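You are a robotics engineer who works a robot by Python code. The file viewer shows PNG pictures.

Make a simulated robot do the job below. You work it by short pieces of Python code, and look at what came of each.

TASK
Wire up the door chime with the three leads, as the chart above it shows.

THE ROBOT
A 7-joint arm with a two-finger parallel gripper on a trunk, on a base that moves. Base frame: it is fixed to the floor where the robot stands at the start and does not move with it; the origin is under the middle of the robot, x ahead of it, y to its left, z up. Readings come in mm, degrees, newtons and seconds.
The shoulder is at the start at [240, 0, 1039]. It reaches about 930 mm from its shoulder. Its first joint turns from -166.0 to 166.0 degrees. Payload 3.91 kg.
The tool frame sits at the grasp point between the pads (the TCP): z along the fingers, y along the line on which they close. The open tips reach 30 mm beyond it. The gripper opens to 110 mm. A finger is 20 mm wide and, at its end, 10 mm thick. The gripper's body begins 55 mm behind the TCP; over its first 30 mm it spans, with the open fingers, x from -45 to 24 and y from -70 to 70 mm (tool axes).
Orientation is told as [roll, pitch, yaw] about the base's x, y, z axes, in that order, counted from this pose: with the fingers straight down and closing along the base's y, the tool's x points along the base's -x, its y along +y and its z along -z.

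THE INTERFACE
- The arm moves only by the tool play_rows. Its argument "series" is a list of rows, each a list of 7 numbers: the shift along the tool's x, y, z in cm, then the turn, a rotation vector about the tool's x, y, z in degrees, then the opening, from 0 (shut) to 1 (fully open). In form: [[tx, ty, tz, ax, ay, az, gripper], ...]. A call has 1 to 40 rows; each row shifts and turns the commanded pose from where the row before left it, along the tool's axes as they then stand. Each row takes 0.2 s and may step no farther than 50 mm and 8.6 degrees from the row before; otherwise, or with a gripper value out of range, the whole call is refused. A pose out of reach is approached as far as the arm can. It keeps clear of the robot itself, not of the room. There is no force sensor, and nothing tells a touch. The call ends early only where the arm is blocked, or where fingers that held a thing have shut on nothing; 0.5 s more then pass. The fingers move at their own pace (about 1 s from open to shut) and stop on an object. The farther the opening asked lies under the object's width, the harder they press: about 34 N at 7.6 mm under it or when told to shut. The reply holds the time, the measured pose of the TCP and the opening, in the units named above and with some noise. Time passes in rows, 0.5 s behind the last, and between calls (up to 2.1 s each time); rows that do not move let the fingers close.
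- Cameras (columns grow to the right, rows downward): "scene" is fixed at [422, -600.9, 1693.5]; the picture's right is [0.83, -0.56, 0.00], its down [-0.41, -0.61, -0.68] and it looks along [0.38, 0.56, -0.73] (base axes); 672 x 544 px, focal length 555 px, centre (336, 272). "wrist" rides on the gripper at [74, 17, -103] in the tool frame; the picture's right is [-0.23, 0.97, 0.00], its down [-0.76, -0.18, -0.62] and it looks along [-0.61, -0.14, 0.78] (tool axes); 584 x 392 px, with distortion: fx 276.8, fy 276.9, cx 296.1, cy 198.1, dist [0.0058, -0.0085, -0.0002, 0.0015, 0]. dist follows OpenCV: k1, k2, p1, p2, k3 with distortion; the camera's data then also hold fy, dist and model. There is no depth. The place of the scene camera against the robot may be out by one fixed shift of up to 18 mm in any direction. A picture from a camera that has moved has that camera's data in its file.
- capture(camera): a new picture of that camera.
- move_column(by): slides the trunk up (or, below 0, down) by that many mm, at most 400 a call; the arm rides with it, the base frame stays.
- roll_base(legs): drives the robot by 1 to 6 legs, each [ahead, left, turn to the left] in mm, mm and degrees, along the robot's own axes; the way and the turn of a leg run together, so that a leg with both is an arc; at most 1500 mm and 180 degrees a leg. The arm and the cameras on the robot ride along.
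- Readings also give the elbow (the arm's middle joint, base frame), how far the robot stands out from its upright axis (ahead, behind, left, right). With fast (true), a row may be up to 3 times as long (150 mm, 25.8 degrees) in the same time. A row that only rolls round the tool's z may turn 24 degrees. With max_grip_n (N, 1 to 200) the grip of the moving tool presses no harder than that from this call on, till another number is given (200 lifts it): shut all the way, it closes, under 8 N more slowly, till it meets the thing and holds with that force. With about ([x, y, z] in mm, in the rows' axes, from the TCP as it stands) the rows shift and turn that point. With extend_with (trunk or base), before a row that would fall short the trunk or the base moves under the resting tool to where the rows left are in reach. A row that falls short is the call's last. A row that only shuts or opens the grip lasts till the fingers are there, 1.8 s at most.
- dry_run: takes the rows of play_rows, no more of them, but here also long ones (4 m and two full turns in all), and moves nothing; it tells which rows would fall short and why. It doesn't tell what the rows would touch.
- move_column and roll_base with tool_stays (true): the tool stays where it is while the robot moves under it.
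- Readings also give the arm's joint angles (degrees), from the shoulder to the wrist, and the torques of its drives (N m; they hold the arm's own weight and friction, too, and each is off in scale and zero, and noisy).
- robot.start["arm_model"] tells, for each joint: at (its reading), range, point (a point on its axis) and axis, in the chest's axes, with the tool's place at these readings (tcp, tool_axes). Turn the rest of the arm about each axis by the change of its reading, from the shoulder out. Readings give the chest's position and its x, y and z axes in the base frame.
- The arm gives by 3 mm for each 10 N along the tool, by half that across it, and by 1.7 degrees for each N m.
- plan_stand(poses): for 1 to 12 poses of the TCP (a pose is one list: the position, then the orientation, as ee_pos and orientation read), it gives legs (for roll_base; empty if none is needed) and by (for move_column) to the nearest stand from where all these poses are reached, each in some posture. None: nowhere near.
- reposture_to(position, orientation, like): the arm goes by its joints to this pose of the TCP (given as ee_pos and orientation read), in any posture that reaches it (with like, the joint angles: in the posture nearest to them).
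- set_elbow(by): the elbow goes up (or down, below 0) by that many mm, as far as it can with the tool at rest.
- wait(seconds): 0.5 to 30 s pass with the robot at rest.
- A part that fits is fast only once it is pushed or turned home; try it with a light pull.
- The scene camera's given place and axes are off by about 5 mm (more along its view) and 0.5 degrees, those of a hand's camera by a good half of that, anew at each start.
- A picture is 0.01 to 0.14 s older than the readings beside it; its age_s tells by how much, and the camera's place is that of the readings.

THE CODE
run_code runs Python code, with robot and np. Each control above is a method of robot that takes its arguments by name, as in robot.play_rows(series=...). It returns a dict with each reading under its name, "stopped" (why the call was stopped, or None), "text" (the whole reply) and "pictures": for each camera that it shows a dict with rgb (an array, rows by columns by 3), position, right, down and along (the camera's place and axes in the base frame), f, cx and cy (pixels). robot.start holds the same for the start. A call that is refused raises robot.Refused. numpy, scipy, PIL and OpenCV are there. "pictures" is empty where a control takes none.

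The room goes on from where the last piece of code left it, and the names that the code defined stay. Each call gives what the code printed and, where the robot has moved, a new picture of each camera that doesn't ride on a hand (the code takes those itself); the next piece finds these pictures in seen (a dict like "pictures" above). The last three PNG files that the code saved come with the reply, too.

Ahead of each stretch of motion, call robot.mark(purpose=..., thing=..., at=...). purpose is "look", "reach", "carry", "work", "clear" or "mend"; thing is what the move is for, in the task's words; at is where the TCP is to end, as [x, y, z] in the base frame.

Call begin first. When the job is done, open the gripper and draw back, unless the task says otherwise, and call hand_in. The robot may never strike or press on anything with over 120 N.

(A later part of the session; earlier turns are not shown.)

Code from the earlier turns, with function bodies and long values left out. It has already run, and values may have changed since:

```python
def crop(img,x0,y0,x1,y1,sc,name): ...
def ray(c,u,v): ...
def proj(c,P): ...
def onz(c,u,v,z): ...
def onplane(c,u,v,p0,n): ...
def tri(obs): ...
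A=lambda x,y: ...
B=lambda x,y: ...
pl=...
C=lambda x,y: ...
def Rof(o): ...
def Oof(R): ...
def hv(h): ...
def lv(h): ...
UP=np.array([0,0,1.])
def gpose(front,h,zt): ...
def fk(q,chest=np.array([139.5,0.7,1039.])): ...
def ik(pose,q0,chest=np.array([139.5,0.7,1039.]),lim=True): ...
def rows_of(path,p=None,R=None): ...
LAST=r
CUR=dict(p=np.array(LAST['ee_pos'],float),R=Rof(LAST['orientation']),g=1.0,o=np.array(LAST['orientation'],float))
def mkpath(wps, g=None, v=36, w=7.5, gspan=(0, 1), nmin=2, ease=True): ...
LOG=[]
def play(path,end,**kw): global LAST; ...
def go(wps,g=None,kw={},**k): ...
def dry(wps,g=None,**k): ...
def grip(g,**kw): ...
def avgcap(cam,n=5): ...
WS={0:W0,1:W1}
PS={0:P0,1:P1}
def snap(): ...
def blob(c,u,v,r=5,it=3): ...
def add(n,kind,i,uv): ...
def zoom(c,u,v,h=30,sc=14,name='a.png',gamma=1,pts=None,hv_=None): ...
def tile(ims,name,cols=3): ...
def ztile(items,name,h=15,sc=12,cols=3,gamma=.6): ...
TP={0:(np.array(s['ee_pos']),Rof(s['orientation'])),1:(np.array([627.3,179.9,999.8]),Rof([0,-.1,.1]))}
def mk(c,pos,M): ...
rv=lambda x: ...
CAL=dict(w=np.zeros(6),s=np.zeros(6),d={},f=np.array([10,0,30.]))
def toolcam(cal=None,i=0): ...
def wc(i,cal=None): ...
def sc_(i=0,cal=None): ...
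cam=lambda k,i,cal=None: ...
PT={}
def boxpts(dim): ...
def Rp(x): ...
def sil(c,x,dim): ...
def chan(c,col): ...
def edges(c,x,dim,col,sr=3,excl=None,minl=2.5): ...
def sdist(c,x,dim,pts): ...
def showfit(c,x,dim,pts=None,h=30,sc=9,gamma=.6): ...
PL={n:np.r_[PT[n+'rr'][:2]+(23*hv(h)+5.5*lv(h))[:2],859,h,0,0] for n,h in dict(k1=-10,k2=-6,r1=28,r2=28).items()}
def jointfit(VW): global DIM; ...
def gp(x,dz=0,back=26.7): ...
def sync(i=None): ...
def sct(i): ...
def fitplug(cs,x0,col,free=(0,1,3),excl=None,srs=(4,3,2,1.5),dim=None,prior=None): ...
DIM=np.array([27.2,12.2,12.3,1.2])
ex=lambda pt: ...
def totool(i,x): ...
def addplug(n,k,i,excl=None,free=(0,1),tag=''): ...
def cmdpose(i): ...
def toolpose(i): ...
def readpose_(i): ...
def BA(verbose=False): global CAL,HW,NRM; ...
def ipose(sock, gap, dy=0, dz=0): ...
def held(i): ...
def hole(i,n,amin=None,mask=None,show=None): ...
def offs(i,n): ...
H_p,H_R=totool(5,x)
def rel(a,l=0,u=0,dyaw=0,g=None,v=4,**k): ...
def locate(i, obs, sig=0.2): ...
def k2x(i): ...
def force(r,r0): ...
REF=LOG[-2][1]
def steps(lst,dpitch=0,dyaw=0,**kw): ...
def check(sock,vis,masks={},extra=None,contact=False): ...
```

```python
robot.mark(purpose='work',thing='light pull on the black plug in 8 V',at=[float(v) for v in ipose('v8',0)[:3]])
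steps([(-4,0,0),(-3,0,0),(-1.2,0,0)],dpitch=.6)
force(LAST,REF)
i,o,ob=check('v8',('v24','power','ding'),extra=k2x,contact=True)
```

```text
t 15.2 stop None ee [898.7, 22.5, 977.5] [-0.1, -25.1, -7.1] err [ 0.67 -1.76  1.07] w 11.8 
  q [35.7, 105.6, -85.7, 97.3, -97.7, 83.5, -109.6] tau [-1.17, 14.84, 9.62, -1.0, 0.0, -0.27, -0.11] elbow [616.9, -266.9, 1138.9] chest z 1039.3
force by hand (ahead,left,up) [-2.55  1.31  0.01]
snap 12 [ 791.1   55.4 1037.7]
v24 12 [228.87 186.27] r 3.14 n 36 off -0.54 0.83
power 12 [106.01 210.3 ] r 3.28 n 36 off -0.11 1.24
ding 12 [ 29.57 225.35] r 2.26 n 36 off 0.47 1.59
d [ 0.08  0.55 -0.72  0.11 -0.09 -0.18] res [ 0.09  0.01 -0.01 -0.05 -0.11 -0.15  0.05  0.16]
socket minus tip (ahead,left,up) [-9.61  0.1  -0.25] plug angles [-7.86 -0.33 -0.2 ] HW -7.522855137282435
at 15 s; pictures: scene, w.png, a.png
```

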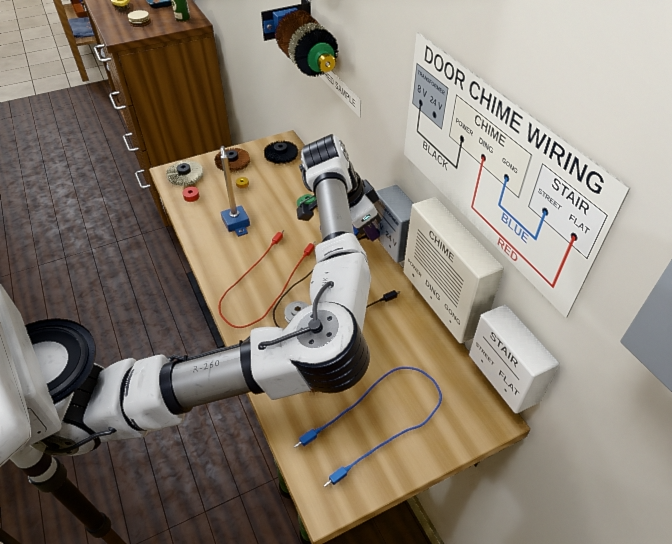

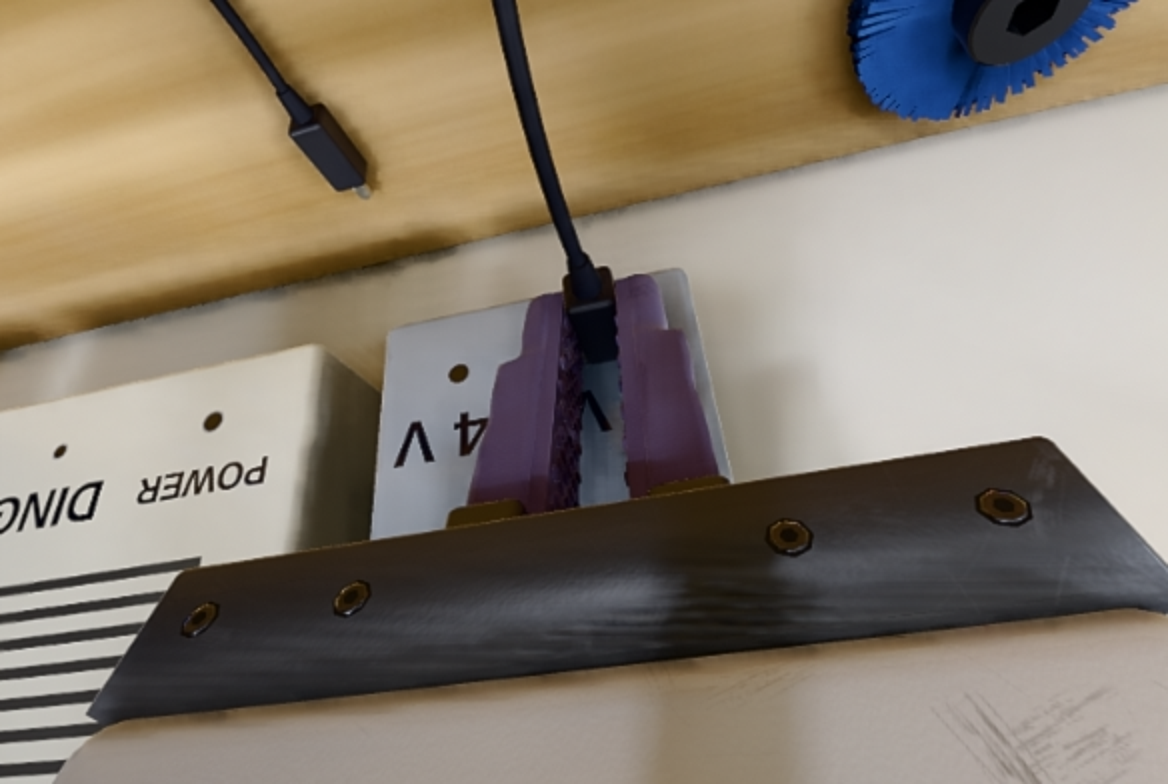

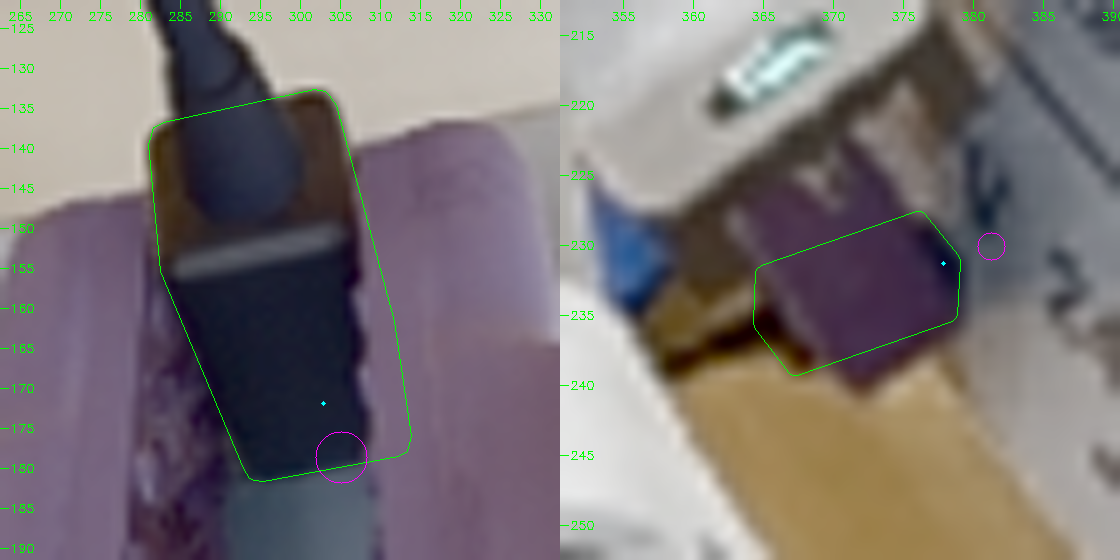

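```python
x,ED,e=fitplug([wc(j) for j in(3,4,5,6,7)],PL['k2'],'k',free=(0,1,2,3));print(x,e);PL['k2']=x;ZP=x[2]
robot.mark(purpose='clear',thing='black plug in 8 V',at=[float(v) for v in CUR['p']-12*NRM+22*UP])
steps([(1,0,0),(0,0,0,.29)])
g2=gp(PL['k2'],0.2)
robot.mark(purpose='reach',thing='second plug of the black lead',at=[float(v) for v in g2[:3]])
T=lv(HW);p=CUR['p'];o=[0,-25,HW]
go([list(p-11*NRM+21*UP)+o,list(p-18*NRM+22*UP-42*T)+o,list(np.array(g2[:3])-8*NRM+75*UP)+g2[3:],list(np.array(g2[:3])-4*NRM+22*UP)+g2[3:],g2],v=26)
i=snap()
tile([showfit(wc(i),PL['k2'],DIM,h=35,sc=8)],'a.png',1)
crop(PS[i]['rgb'],290,170,450,320,6,'b.png')
```

```text
[909.72 -67.04 856.68  -5.61   0.     0.  ] 0.12167850573743506
t 16.1 stop None ee [898.9, 23.9, 977.0] [-0.1, -25.1, -7.1] err [-0.12 -0.23  0.57] w 31.5 
  q [35.6, 105.6, -85.8, 97.3, -97.7, 83.5, -109.5] tau [0.08, 15.25, 9.52, -2.08, -0.53, -0.25, -0.03] elbow [616.3, -267.6, 1138.7] chest z 1039.3
t 18.6 stop None ee [882.4, -65.2, 883.5] [0.3, -25.0, -5.8] err [-0.75 -0.77 -0.28] w 31.5 
  q [49.1, 97.6, -91.3, 107.0, -105.9, 75.7, -113.0] tau [-0.41, 14.55, 9.72, -1.51, -0.41, -0.22, -0.02] elbow [573.1, -340.6, 1086.9] chest z 1039.6
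snap 13 [774.9 -36.7 945.4]
at 19 s; pictures: scene, w.png, a.png, b.png
```

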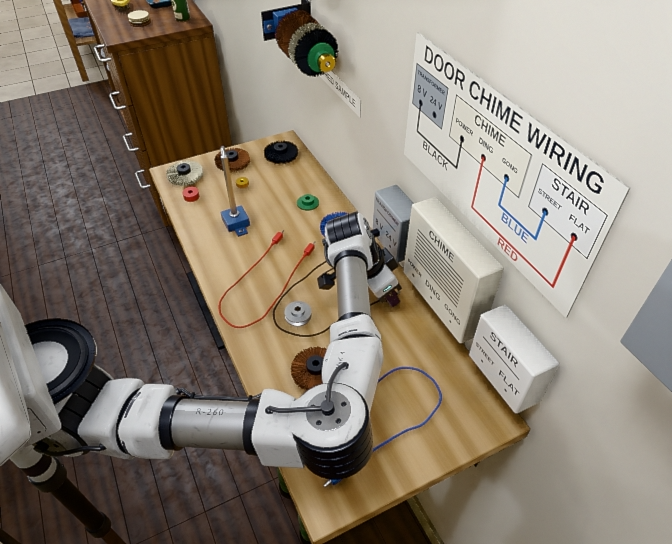

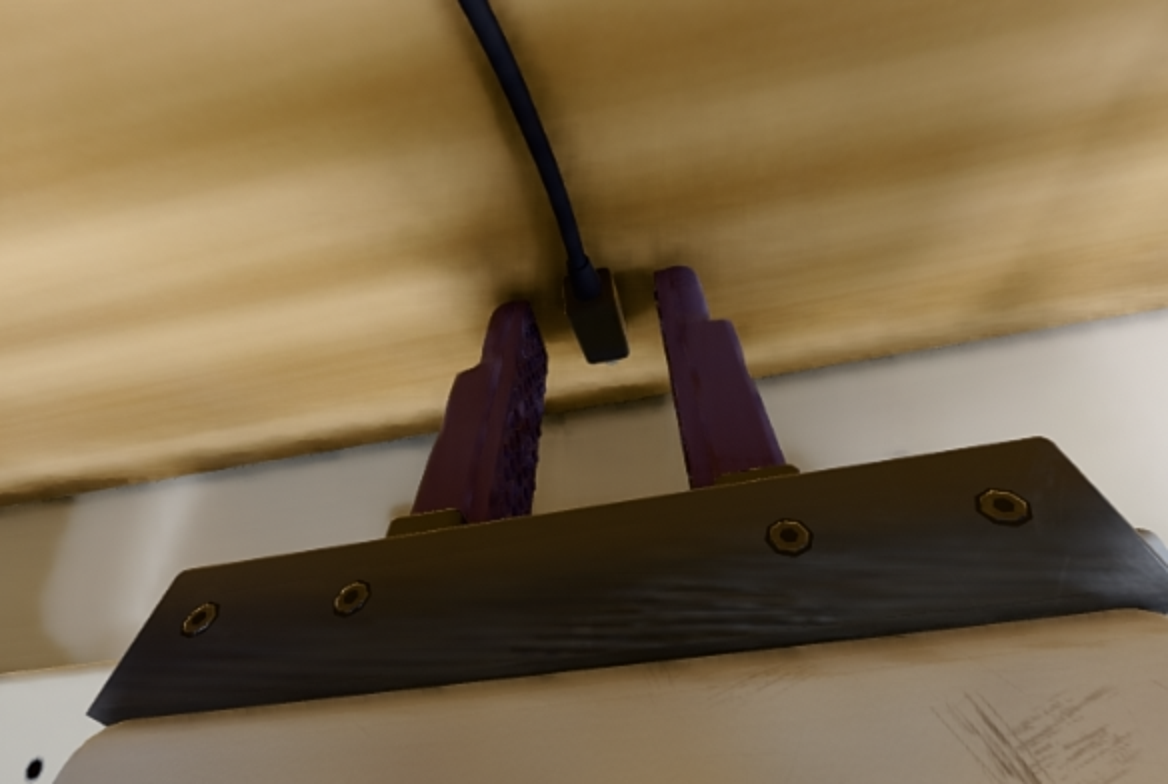

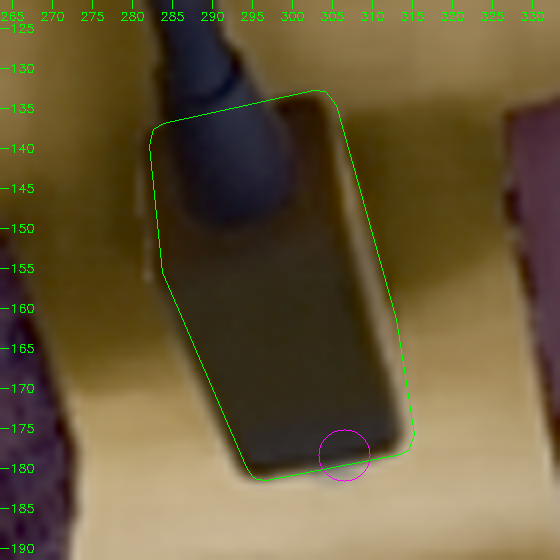

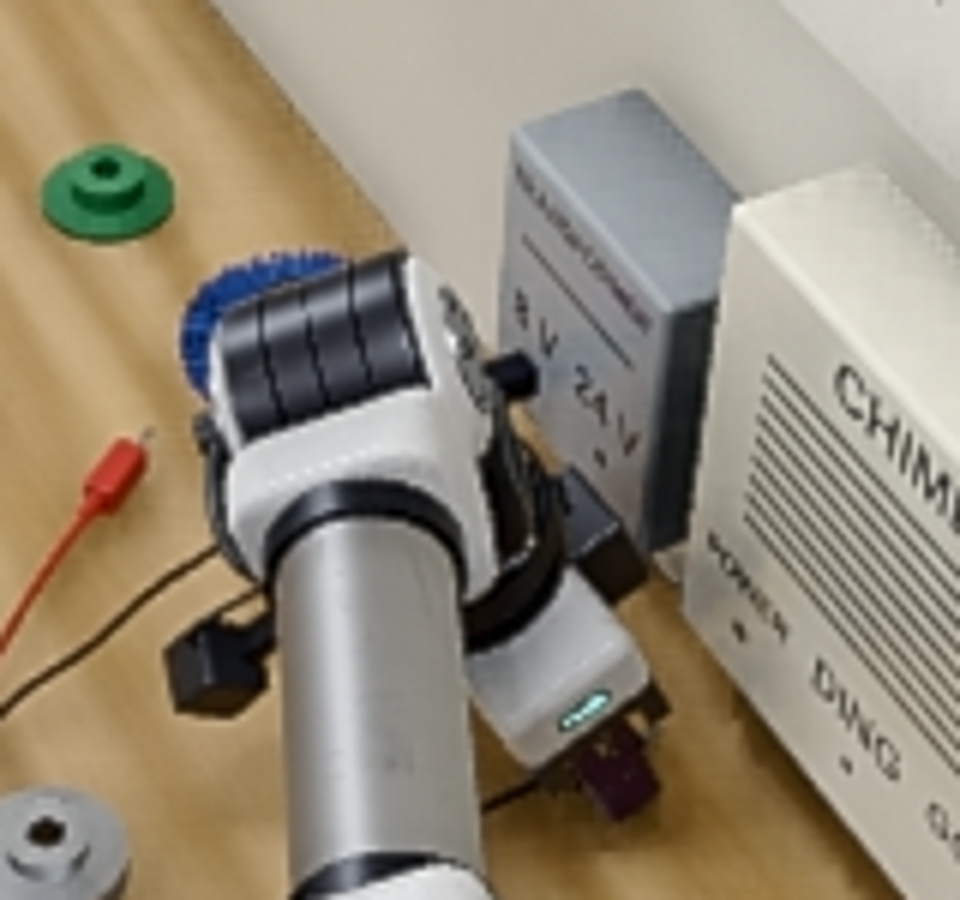

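```python
H1=(H_p.copy(),H_R.copy())
ob=k2x(13);ob['gong']=hole(13,'gong');locate(13,{'t_k2':ob['t_k2']})
grip(0.0)
i=snap();TP[i]=TP[13];CAL['d'][i]=CAL['d'][13]
x,ED,e=fitplug([wc(i)],PL['k2'],'k',excl=ex,srs=(2.5,2,1.5));H_p,H_R=totool(i,x);print(x,e,H_p,H1[0])
tile([showfit(wc(i),x,DIM,ED[0],h=35,sc=8)],'b.png',1)
assert 11<LAST['grip_width']<13 and np.linalg.norm(H_p-H1[0])<2
tgt=ipose('power',10+3.5)
robot.mark(purpose='carry',thing='black lead plug to the POWER socket',at=[float(v) for v in ipose('power',0)[:3]])
mid=np.array(tgt);mid[:3]=CUR['p']-NRM*18+UP*32-T*12;mid[5]=-6.3
mid2=np.array(tgt);mid2[:3]+=-NRM*9-UP*8+T*3
go([mid,mid2,tgt],v=25)
i,o,ob=check('power',('v24','ding','gong'))
```

```text
gong 13 [ 16.66 384.28] r 2.21 n 36 off -0.02 0.2
d [ 0.08  0.72 -0.08  0.01 -0.    0.  ] res [ 0.03 -0.01]
t 19.4 stop None ee [882.3, -65.2, 883.5] [0.3, -25.0, -5.8] err [-0.85 -0.77 -0.28] w 11.5 
  q [49.1, 97.6, -91.3, 107.0, -105.9, 75.7, -113.0] tau [-0.41, 14.53, 9.49, -1.34, -0.47, -0.17, -0.02] elbow [573.1, -340.6, 1086.9] chest z 1039.6
snap 14 [774.8 -36.7 945.5]
[909.19 -66.74 856.68  -5.44   0.     0.  ] 0.3306358210699012 [-12.55  -0.    35.71] [-12.6   -0.24  35.44]
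t 21.4 stop None ee [867.8, -105.5, 977.1] [0.0, -25.0, -7.3] err [-0.6  -1.26  0.44] w 11.5 
  q [55.5, 104.3, -82.1, 107.3, -95.9, 81.0, -118.1] tau [-0.88, 14.13, 9.19, -2.0, -0.53, -0.27, 0.0] elbow [539.8, -360.8, 1135.5] chest z 1039.6
snap 15 [ 761.2  -73.1 1038.2]
v24 15 [451.54 154.2 ] r 3.19 n 36 off 0.34 -0.54
ding 15 [218.5  198.69] r 2.28 n 36 off -0.08 -0.4
gong 15 [136.83 214.17] r 2.25 n 36 off -0.31 -0.39
d [ 0.43 -0.18  0.19  0.03 -0.01 -0.01] res [ 0.    0.04 -0.04 -0.02  0.04  0.  ]
socket minus tip (ahead,left,up) [ 3.27  0.67 -0.42] plug angles [-7.19  0.   -0.16] HW -7.522855137282435
at 21 s; pictures: scene, b.png, w.png, a.png
```

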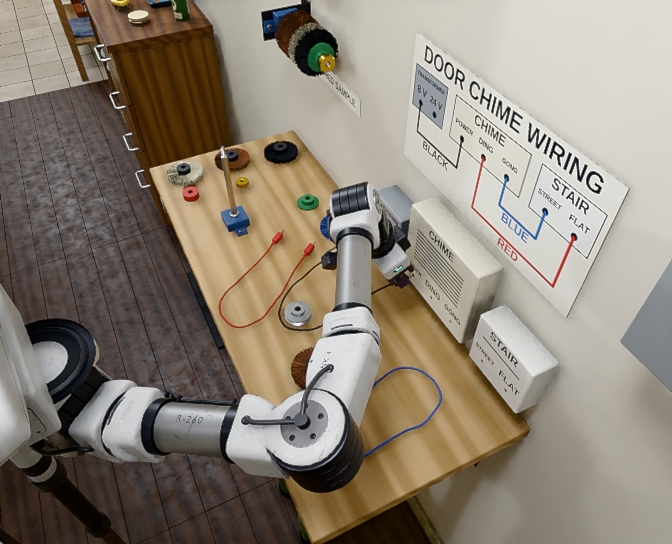

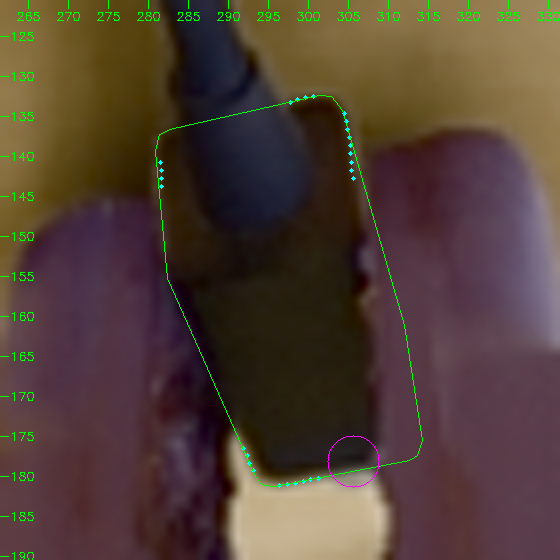

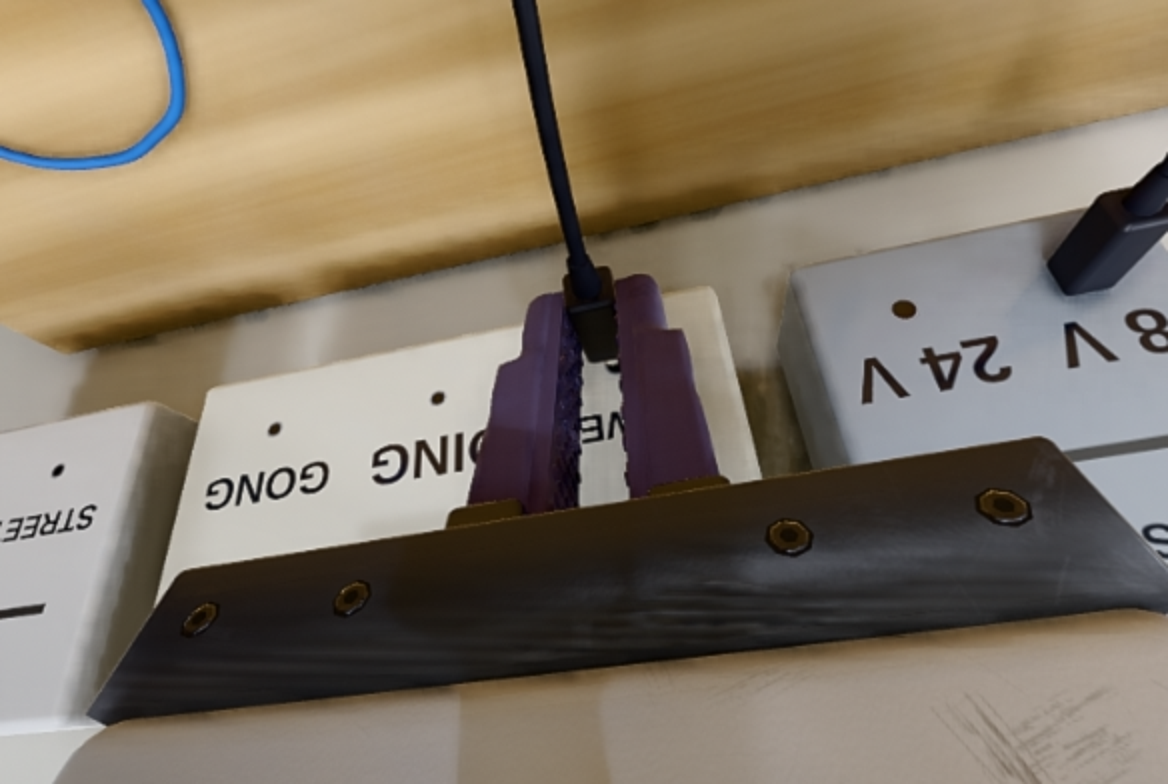

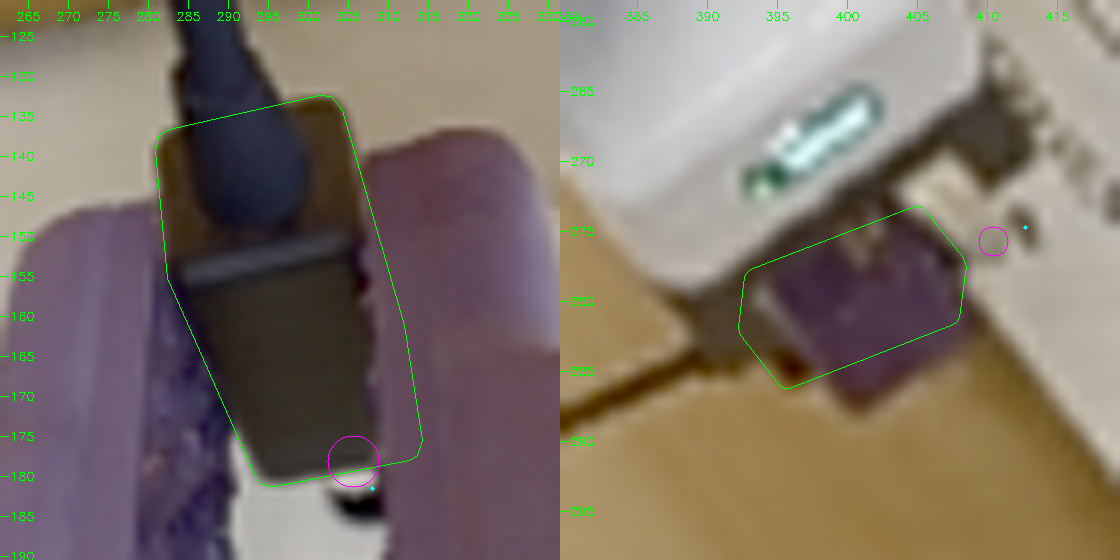

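```python
for n in('v24','ding','gong'): add(n,'w',15,ob[n])
add('street','w',15,hole(15,'street'))
REF=LOG[-1][1]
robot.mark(purpose='work',thing='push black lead plug into the POWER socket',at=[float(v) for v in ipose('power',0)[:3]])
steps([(1.3,.8,-.2),(1.2,0,0),(1.2,0,0),(1.6,0,0),(2,0,0)])
force(LAST,REF)
i,o,ob=check('power',('v24','ding','gong','street'),contact=True)
```

```text
street 15 [ 28.56 234.88] r 2.29 n 36 off 0.14 0.03
t 22.7 stop None ee [874.3, -104.7, 977.9] [-0.1, -24.9, -7.6] err [-1.44 -0.29  1.44] w 11.5 
  q [54.7, 104.3, -82.4, 105.9, -95.9, 81.0, -118.7] tau [-0.45, 13.89, 9.92, -3.6, -0.89, -0.88, -0.05] elbow [542.9, -358.1, 1134.2] chest z 1039.6
force by hand (ahead,left,up) [3.29 0.88 0.16]
snap 16 [ 766.4  -73.8 1038.2]
v24 16 [453.24 149.23] r 3.19 n 36 off -0.68 0.08
ding 16 [213.93 195.45] r 2.27 n 36 off -0.91 0.21
gong 16 [130.76 211.47] r 2.29 n 36 off -1.12 0.27
street 16 [ 21.17 232.69] r 2.29 n 36 off -1.29 0.33
d [ 0.36  0.71 -0.32  0.06 -0.01  0.02] res [ 0.02  0.01 -0.05  0.01  0.07 -0.03 -0.01 -0.01]
socket minus tip (ahead,left,up) [-1.99 -0.01 -0.32] plug angles [-7.37  0.15 -0.25] HW -7.522855137282435
at 23 s; pictures: scene, w.png, a.png
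```

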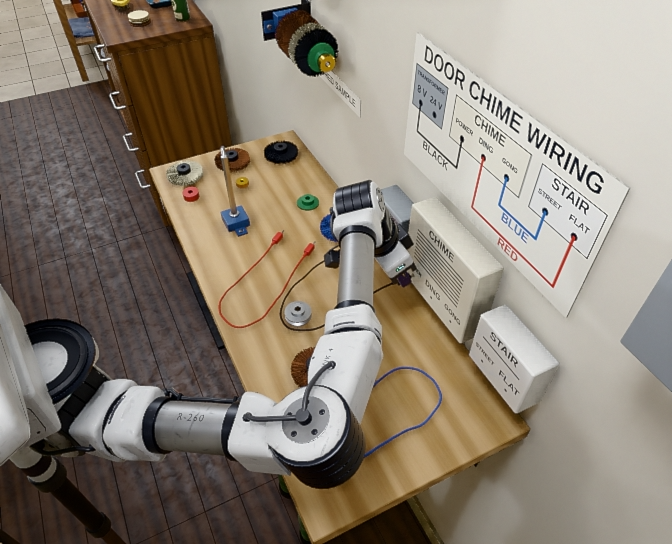

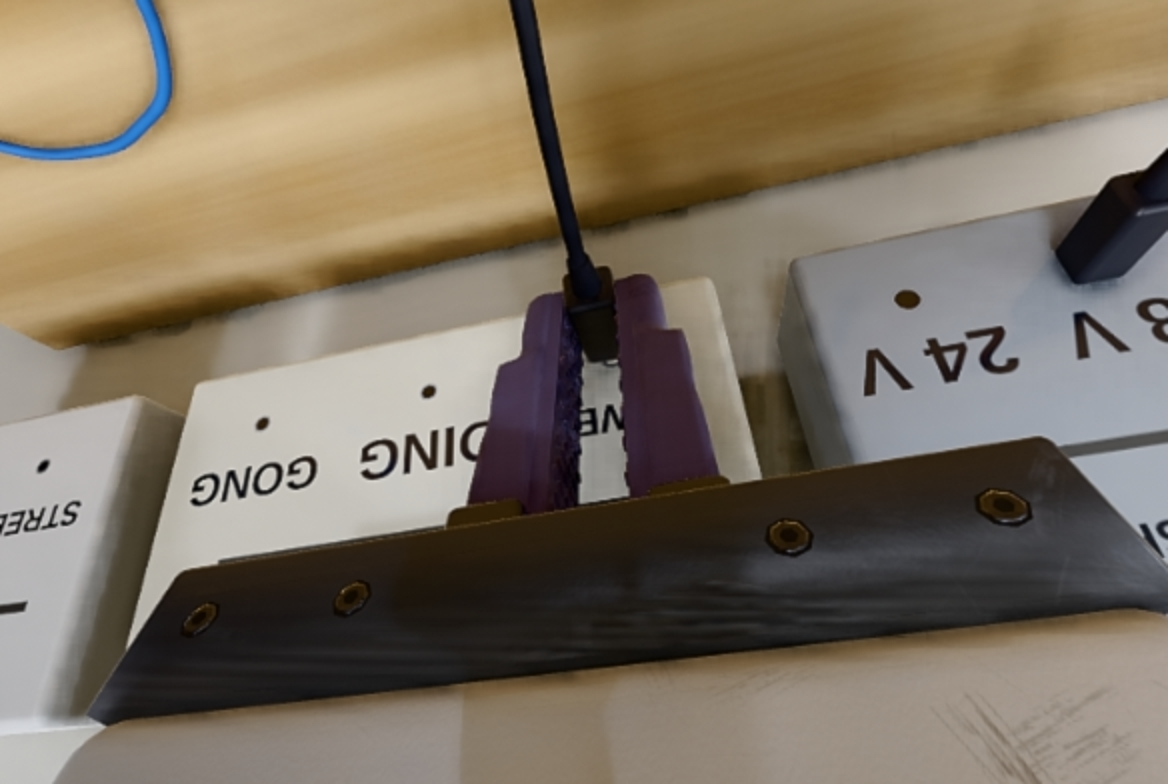

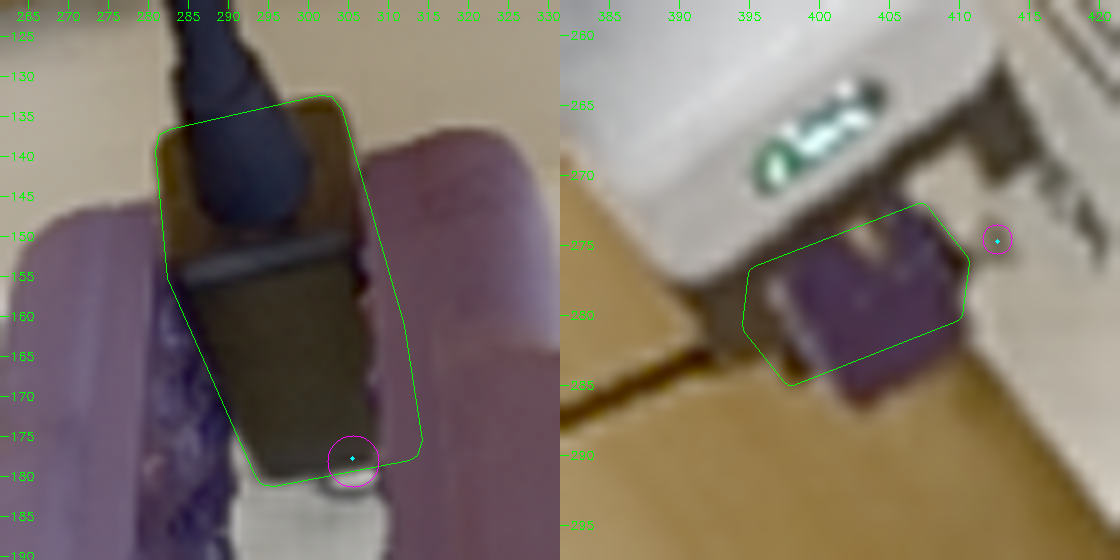

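```python
steps([(2,0,0),(3,0,0),(3,0,0),(3,0,0),(2,0,0)],dpitch=-.6)
force(LAST,REF)
i,o,ob=check('power',('v24','ding','gong','street'),contact=True)
```

```text
t 24.0 stop None ee [880.3, -105.2, 977.9] [-0.4, -24.6, -7.6] err [-8.05  0.87  1.72] w 11.5 
  q [53.5, 104.3, -83.0, 103.9, -95.8, 81.1, -119.6] tau [-2.14, 15.64, 10.78, -7.17, -3.5, -2.8, -0.11] elbow [547.7, -352.5, 1133.1] chest z 1040.7
force by hand (ahead,left,up) [18.12  3.06  0.35]
snap 17 [ 774.8  -73.1 1039.8]
v24 17 [457.43 140.96] r 3.15 n 36 off 0.21 -0.03
ding 17 [208.19 189.8 ] r 2.26 n 36 off -0.77 0.31
gong 17 [122.31 206.72] r 2.29 n 36 off -1.45 0.56
street 17 [  9.89 228.86] r 2.32 n 36 off -2.61 0.78
d [ 1.01 -0.09 -0.84  0.22 -0.02  0.11] res [ 0.02  0.   -0.11  0.09  0.01 -0.06  0.09 -0.05]
socket minus tip (ahead,left,up) [-9.63 -0.02 -0.31] plug angles [-7.42  0.36 -0.33] HW -7.522855137282435
at 24 s; pictures: scene, w.png, a.png
```

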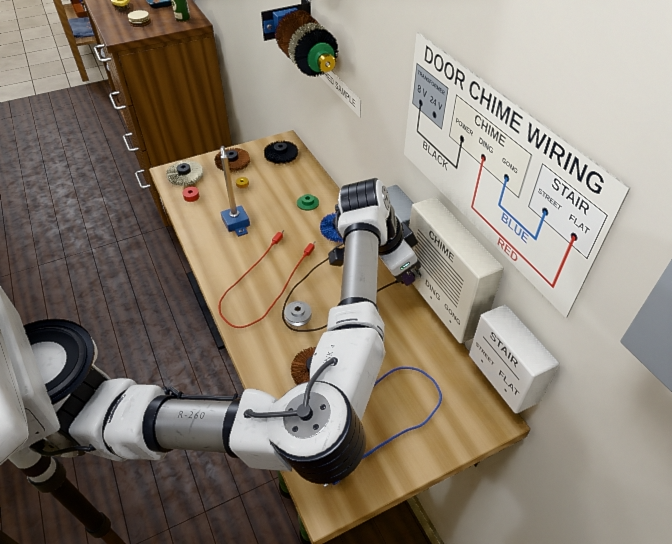

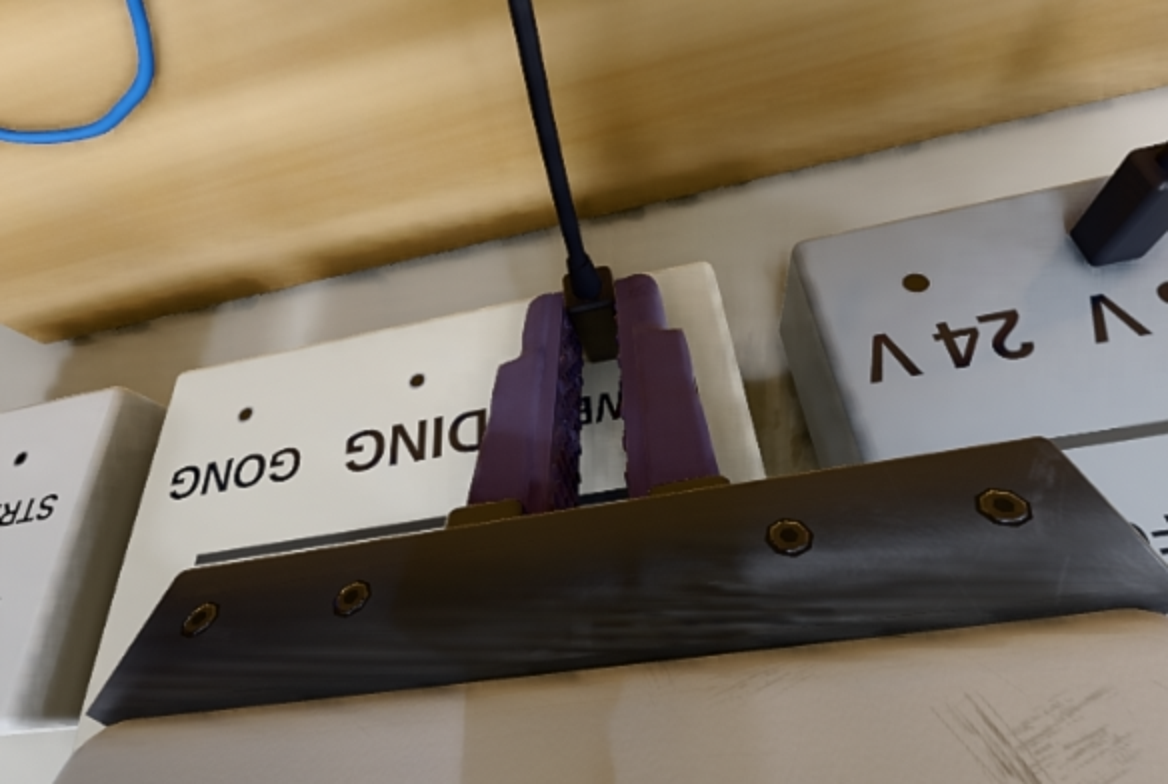

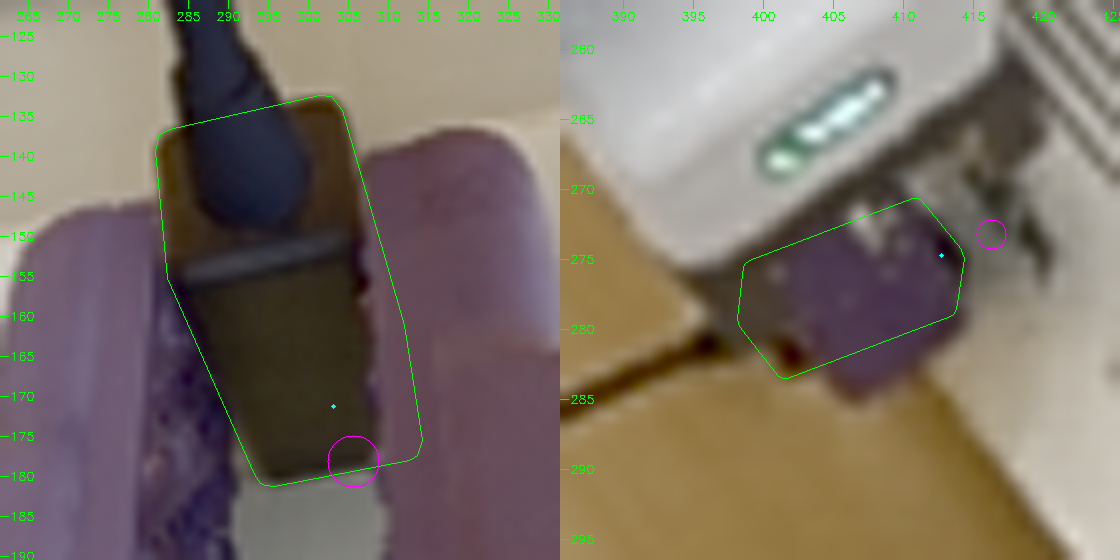

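```python
robot.mark(purpose='work',thing='light pull on the black plug in POWER',at=[float(v) for v in ipose('power',0)[:3]])
steps([(-4,0,0),(-3.2,0,0),(-1.2,0,0)],dpitch=.6)
force(LAST,REF)
i,o,ob=check('power',('v24','ding','gong','street'),contact=True)
PIN=14
ims=[]
for n,(a_,b_,c_) in pl.items():
    if n[0]=='b':
        f=onz(sc_(0),*b_,ZP+4);x,ED,e=fitplug([sc_(0)],[f[0],f[1],ZP,-179,0,0],'b',srs=(2.5,2,1.5));PL[n]=x;print(n,x,e);ims.append(showfit(sc_(0),x,DIM,ED[0],h=18,sc=12))
tile(ims,'b.png',2)
bl=np.array([onz(sc_(0),*B(*q),852) for q in [(226,460),(310,410),(420,330),(520,225),(600,162),(680,138),(760,155),(820,205),(855,285),(830,350),(760,425),(680,452),(560,525),(376,646)]]);print(bl,np.linalg.norm(np.diff(bl,axis=0),axis=1).sum())
for n,uv in dict(fr=(312,541),br=(529,429),bl=(293,130),fl=(151,165)).items(): print(n,onz(sc_(0),*uv,850.4))
p=CUR['p'];lk=gp(PL['b2'],68,26.7+18)
wps=[list(p-12*NRM+22*UP)+[0,-25,HW],list(p-70*NRM+42*UP-18*T)+[0,-25,-25],[715,-215,1015,0,-25,-100],lk]
dry(wps+[gp(PL['b2'])],w=8.3)
```

```text
t 24.7 stop None ee [880.0, -105.3, 977.6] [0.0, -25.2, -7.9] err [-0.3  -0.29  1.14] w 11.5 
  q [54.0, 103.6, -82.2, 104.7, -96.7, 81.3, -119.1] tau [-0.05, 14.0, 9.29, -1.42, 0.02, -0.06, 0.05] elbow [546.7, -356.6, 1126.6] chest z 1038.9
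force by hand (ahead,left,up) [-2.77 -0.18  0.31]
snap 18 [ 774.5  -74.  1037.2]
v24 18 [457.54 140.49] r 3.2 n 36 off -0.11 -0.13
ding 18 [208.28 190.29] r 2.27 n 36 off -0.8 -0.33
gong 18 [122.71 207.4 ] r 2.26 n 36 off -1.13 -0.37
street 18 [ 10.99 229.72] r 2.32 n 36 off -1.49 -0.58
d [ 0.69  0.38 -0.16 -0.07  0.01  0.  ] res [-0.03 -0.01  0.01  0.    0.09 -0.07 -0.05  0.08]
socket minus tip (ahead,left,up) [-9.57  0.03 -0.37] plug angles [-7.61 -0.21 -0.2 ] HW -7.522855137282435
b1 [ 587.34 -232.58  856.68 -175.76    0.      0.  ] 0.14872525653705726
b2 [ 592.61 -311.91  856.68 -176.51    0.      0.  ] 0.0986695043579991
[[ 616.76 -227.75  852.  ]
 [ 649.62 -228.21  852.  ]
 [ 697.15 -224.32  852.  ]
 [ 749.86 -210.26  852.  ]
 [ 788.92 -205.41  852.  ]
 [ 818.94 -213.45  852.  ]
 [ 838.16 -235.04  852.  ]
 [ 842.38 -262.8   852.  ]
 [ 831.47 -293.88  852.  ]
 [ 807.96 -308.03  852.  ]
 [ 770.52 -316.13  852.  ]
 [ 742.42 -308.89  852.  ]
 [ 694.25 -307.2   852.  ]
 [ 622.15 -307.13  852.  ]] 510.5205371875903
fr [ 522.96 -368.26  850.4 ]
br [ 913.18 -420.66  850.4 ]
bl [1044.87  560.18  850.4 ]
fl [662.71 625.87 850.4 ]
26 every row is in reach
at 25 s; pictures: scene, w.png, a.png, b.png
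```

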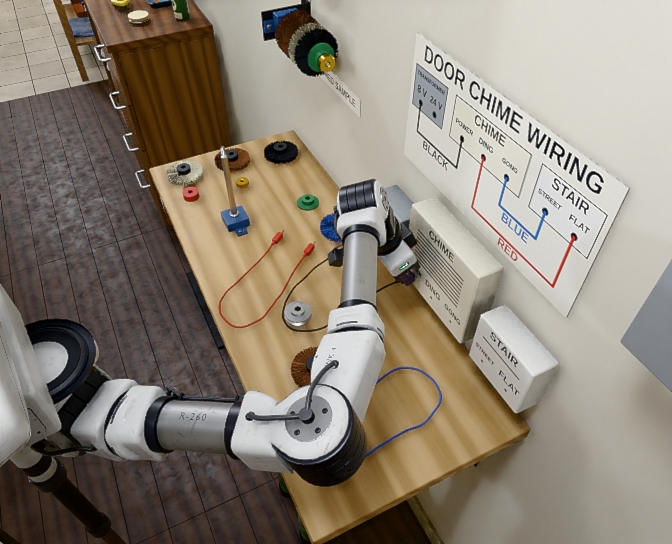

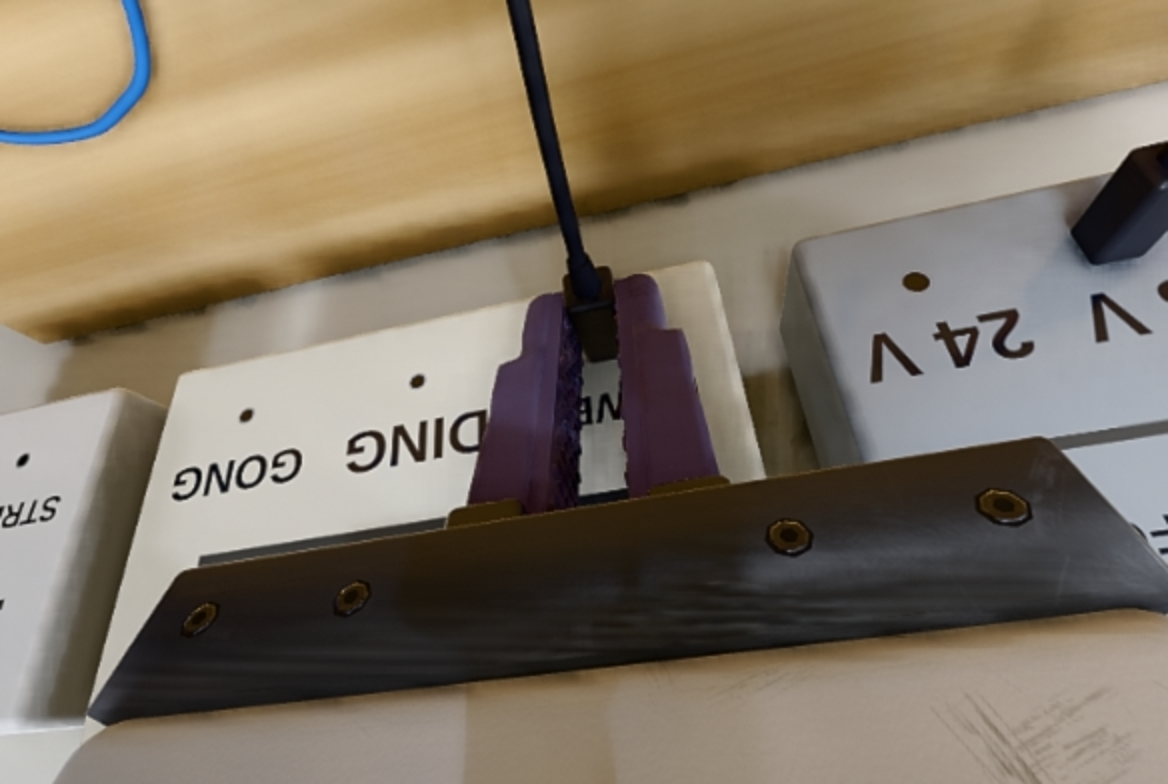

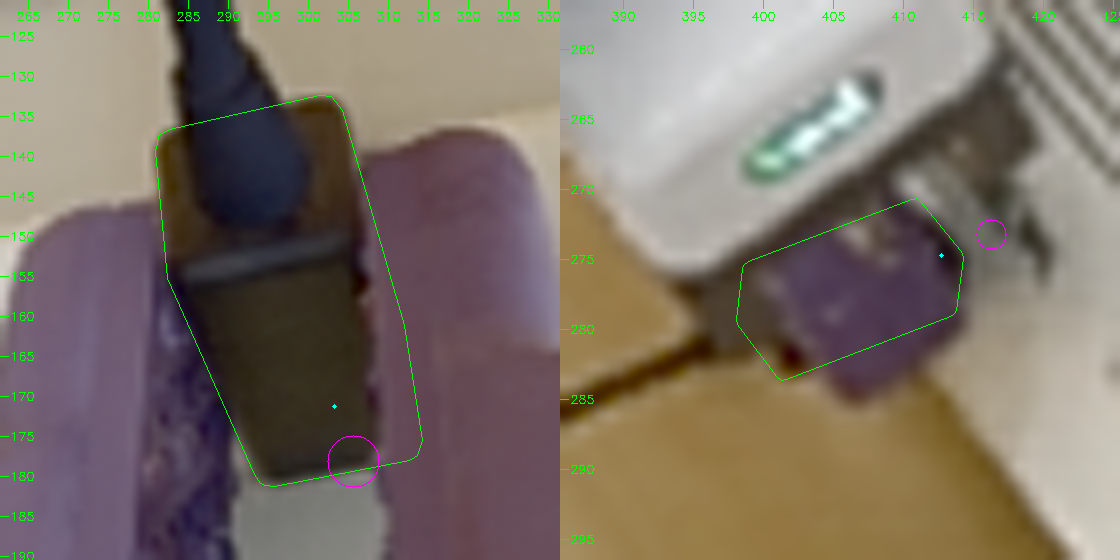

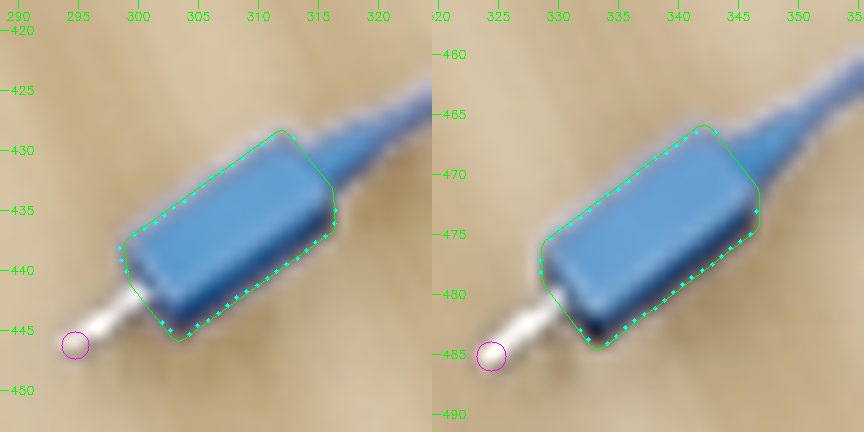

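```python
robot.mark(purpose='clear',thing='black plug in POWER',at=[float(v) for v in CUR['p']-12*NRM+22*UP])
steps([(1,0,0),(0,0,0,.29)])
robot.mark(purpose='reach',thing='first plug of the blue lead',at=[float(v) for v in gp(PL['b2'])[:3]])
go(wps,w=8.3)
i=snap()
tile([showfit(wc(i),PL[n],DIM,h=35,sc=8) for n in('b2','b1')],'a.png',2)
```

```text
t 25.6 stop None ee [879.5, -106.7, 975.9] [0.1, -25.2, -7.9] err [-1.79 -1.56 -0.56] w 31.8 
  q [54.1, 103.6, -82.2, 104.8, -96.8, 81.2, -119.1] tau [-0.19, 14.12, 9.34, -2.01, -0.44, -0.24, 0.06] elbow [546.7, -356.6, 1126.6] chest z 1038.9
t 30.8 stop None ee [636.0, -309.6, 951.7] [0.2, -25.1, -176.5] err [-1.23 -0.42  0.12] w 31.8 
  q [84.1, 113.8, -91.7, 110.4, -59.4, 104.0, 21.0] tau [-0.42, 12.7, 7.9, -2.89, 0.01, 0.42, -0.02] elbow [379.8, -419.0, 1185.2] chest z 1039.4
snap 19 [ 747.1 -318.9 1012.4]
at 31 s; pictures: scene, w.png, a.png
```

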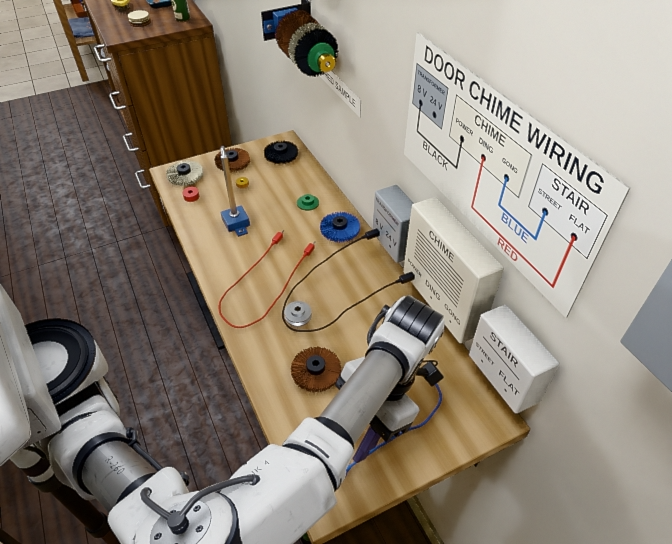

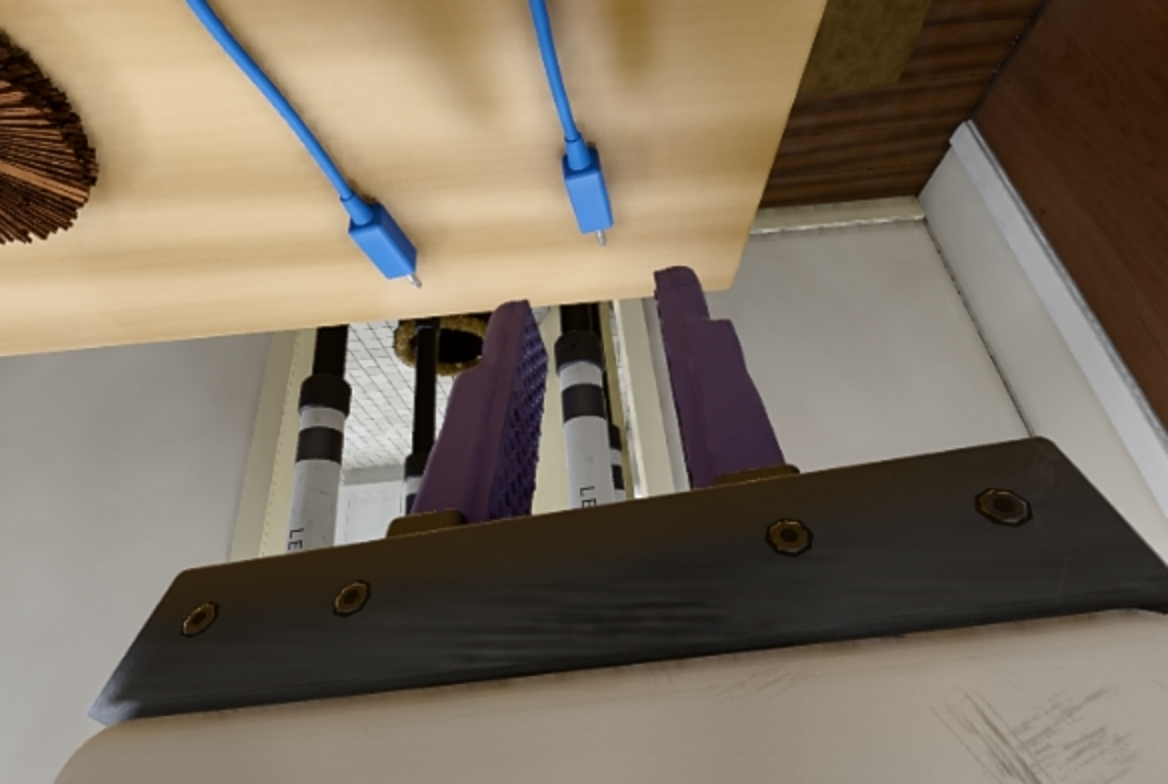

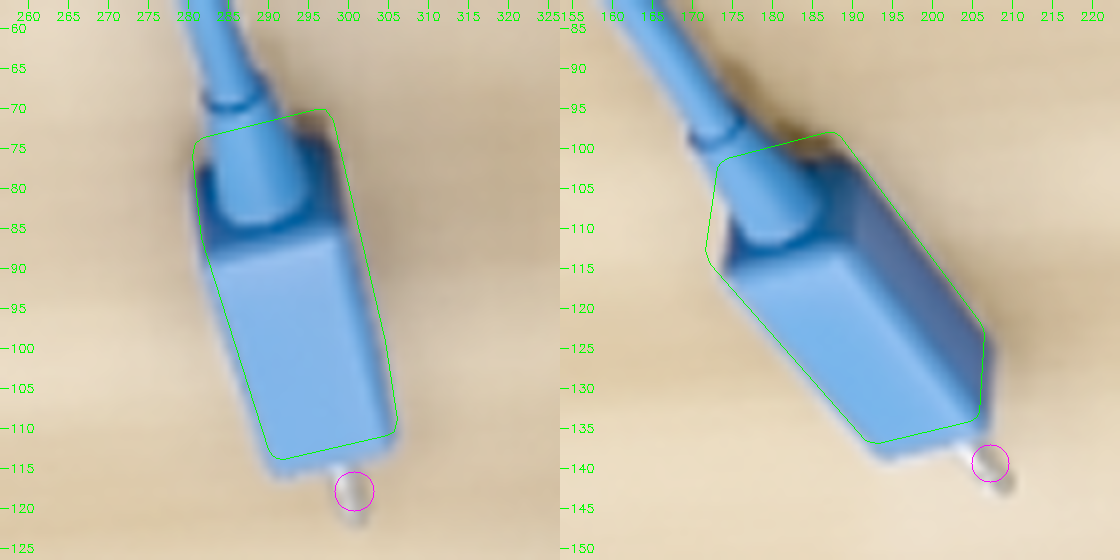

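```python
for n in('b1','b2'):
    addplug(n,'s',0);addplug(n,'w',19)
oldcal=dict(CAL);oldPT=dict(PT)
BA()
for n in('t_k1','t_k2','t_r1','t_r2','t_b1','t_b2'): print(n,PT[n])
ZP=(PT['t_k1'][2]+PT['t_k2'][2])/2
ims=[]
for n in('b1','b2'):
    x0=PL[n].copy();x0[2]=ZP
    x,ED,e=fitplug([wc(19)],x0,'b');PL[n]=x;print(n,x,e);ims.append(showfit(wc(19),x,DIM,ED[0],h=35,sc=8))
tile(ims,'a.png',2)
```

```text
cost 12.9 w [ 0.47 -2.11  1.03  0.16 -0.05  0.02] s [-16.27  -3.67   5.99   0.2   -0.03   0.14] HW -7.6 face 913.47 z 950.11 d_last [ 0.17  0.05  0.1   0.01 -0.   -0.  ]
[(('s', 0), {'k2rr': [-0.1, 0.4]})]
t_k1 [903.41  13.35 857.08]
t_k2 [895.4  -65.68 857.06]
t_r1 [793.11 206.59 856.43]
t_r2 [832.03 137.13 856.56]
t_b1 [ 599.48 -231.46  857.45]
t_b2 [ 604.67 -310.52  857.3 ]
b1 [ 585.56 -232.22  857.07 -176.06    0.      0.  ] 0.08856041680439547
b2 [ 590.9  -311.41  857.07 -176.1     0.      0.  ] 0.16674478679312274
at 31 s; pictures: a.png
```

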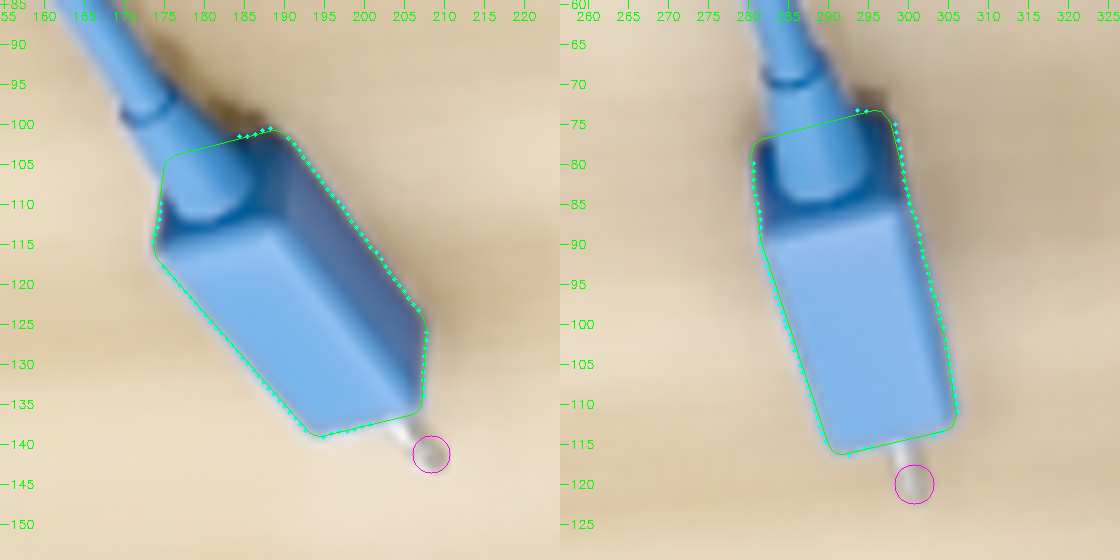

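```python
for i in (2,3,4,5,6,7,13,15,19):
    print(i,TP[i][0]+CAL['d'].get(i,np.zeros(6))[:3]-WS[i]['cmd']['p'])
BI=np.array([.5,.5,0,0,0,0]);T=lv(HW)
g2=np.array(gp(PL['b2'],0))+BI
go([np.array(gp(PL['b2'],20,29))+BI,g2],v=25)
i=snap()
ob={}
for n in('b1','b2'):
    c=wc(i);x,ED,e=fitplug([c],PL[n],'b',free=(0,1));ob['t_'+n]=proj(c,x[:3]-Rp(x)[:,0]*DIM[0]/2);print(x-PL[n],e)
locate(i,ob)
x,ED,e=fitplug([wc(i)],PL['b2'],'b');print(x,totool(i,x)[0])
tile([showfit(wc(i),PL[n],DIM,h=35,sc=8) for n in('b2','b1')],'a.png',2)
```

```text
2 [-0.11 -0.02  0.04]
3 [-0.48 -1.05 -1.13]
4 [-0.39 -1.31  0.28]
5 [0.35 0.01 0.19]
6 [-0.75 -0.23  0.67]
7 [-0.27 -0.54 -0.01]
13 [-0.37 -0.51  0.06]
15 [-0.16 -0.73  0.43]
19 [-0.48  0.32  0.11]
t 32.2 stop None ee [616.4, -309.4, 886.0] [0.2, -25.2, -176.4] err [-1.64 -0.31  2.03] w 31.8 
  q [85.5, 109.3, -97.6, 115.9, -65.8, 98.3, 22.8] tau [-0.17, 13.53, 7.71, -1.71, 0.07, 0.33, 0.04] elbow [376.0, -432.5, 1151.0] chest z 1039.4
snap 20 [ 726.8 -317.7  946.8]
[0.39 0.35 0.   0.   0.   0.  ] 0.12241461684415639
[0.24 0.46 0.   0.   0.   0.  ] 0.41042108803088395
d [-0.04 -0.49  0.26  0.03  0.    0.02] res [ 0.    0.07  0.02 -0.06]
[ 590.71 -311.29  857.07 -176.41    0.      0.  ] [-11.82   0.46  36.75]
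at 32 s; pictures: scene, w.png, a.png
```

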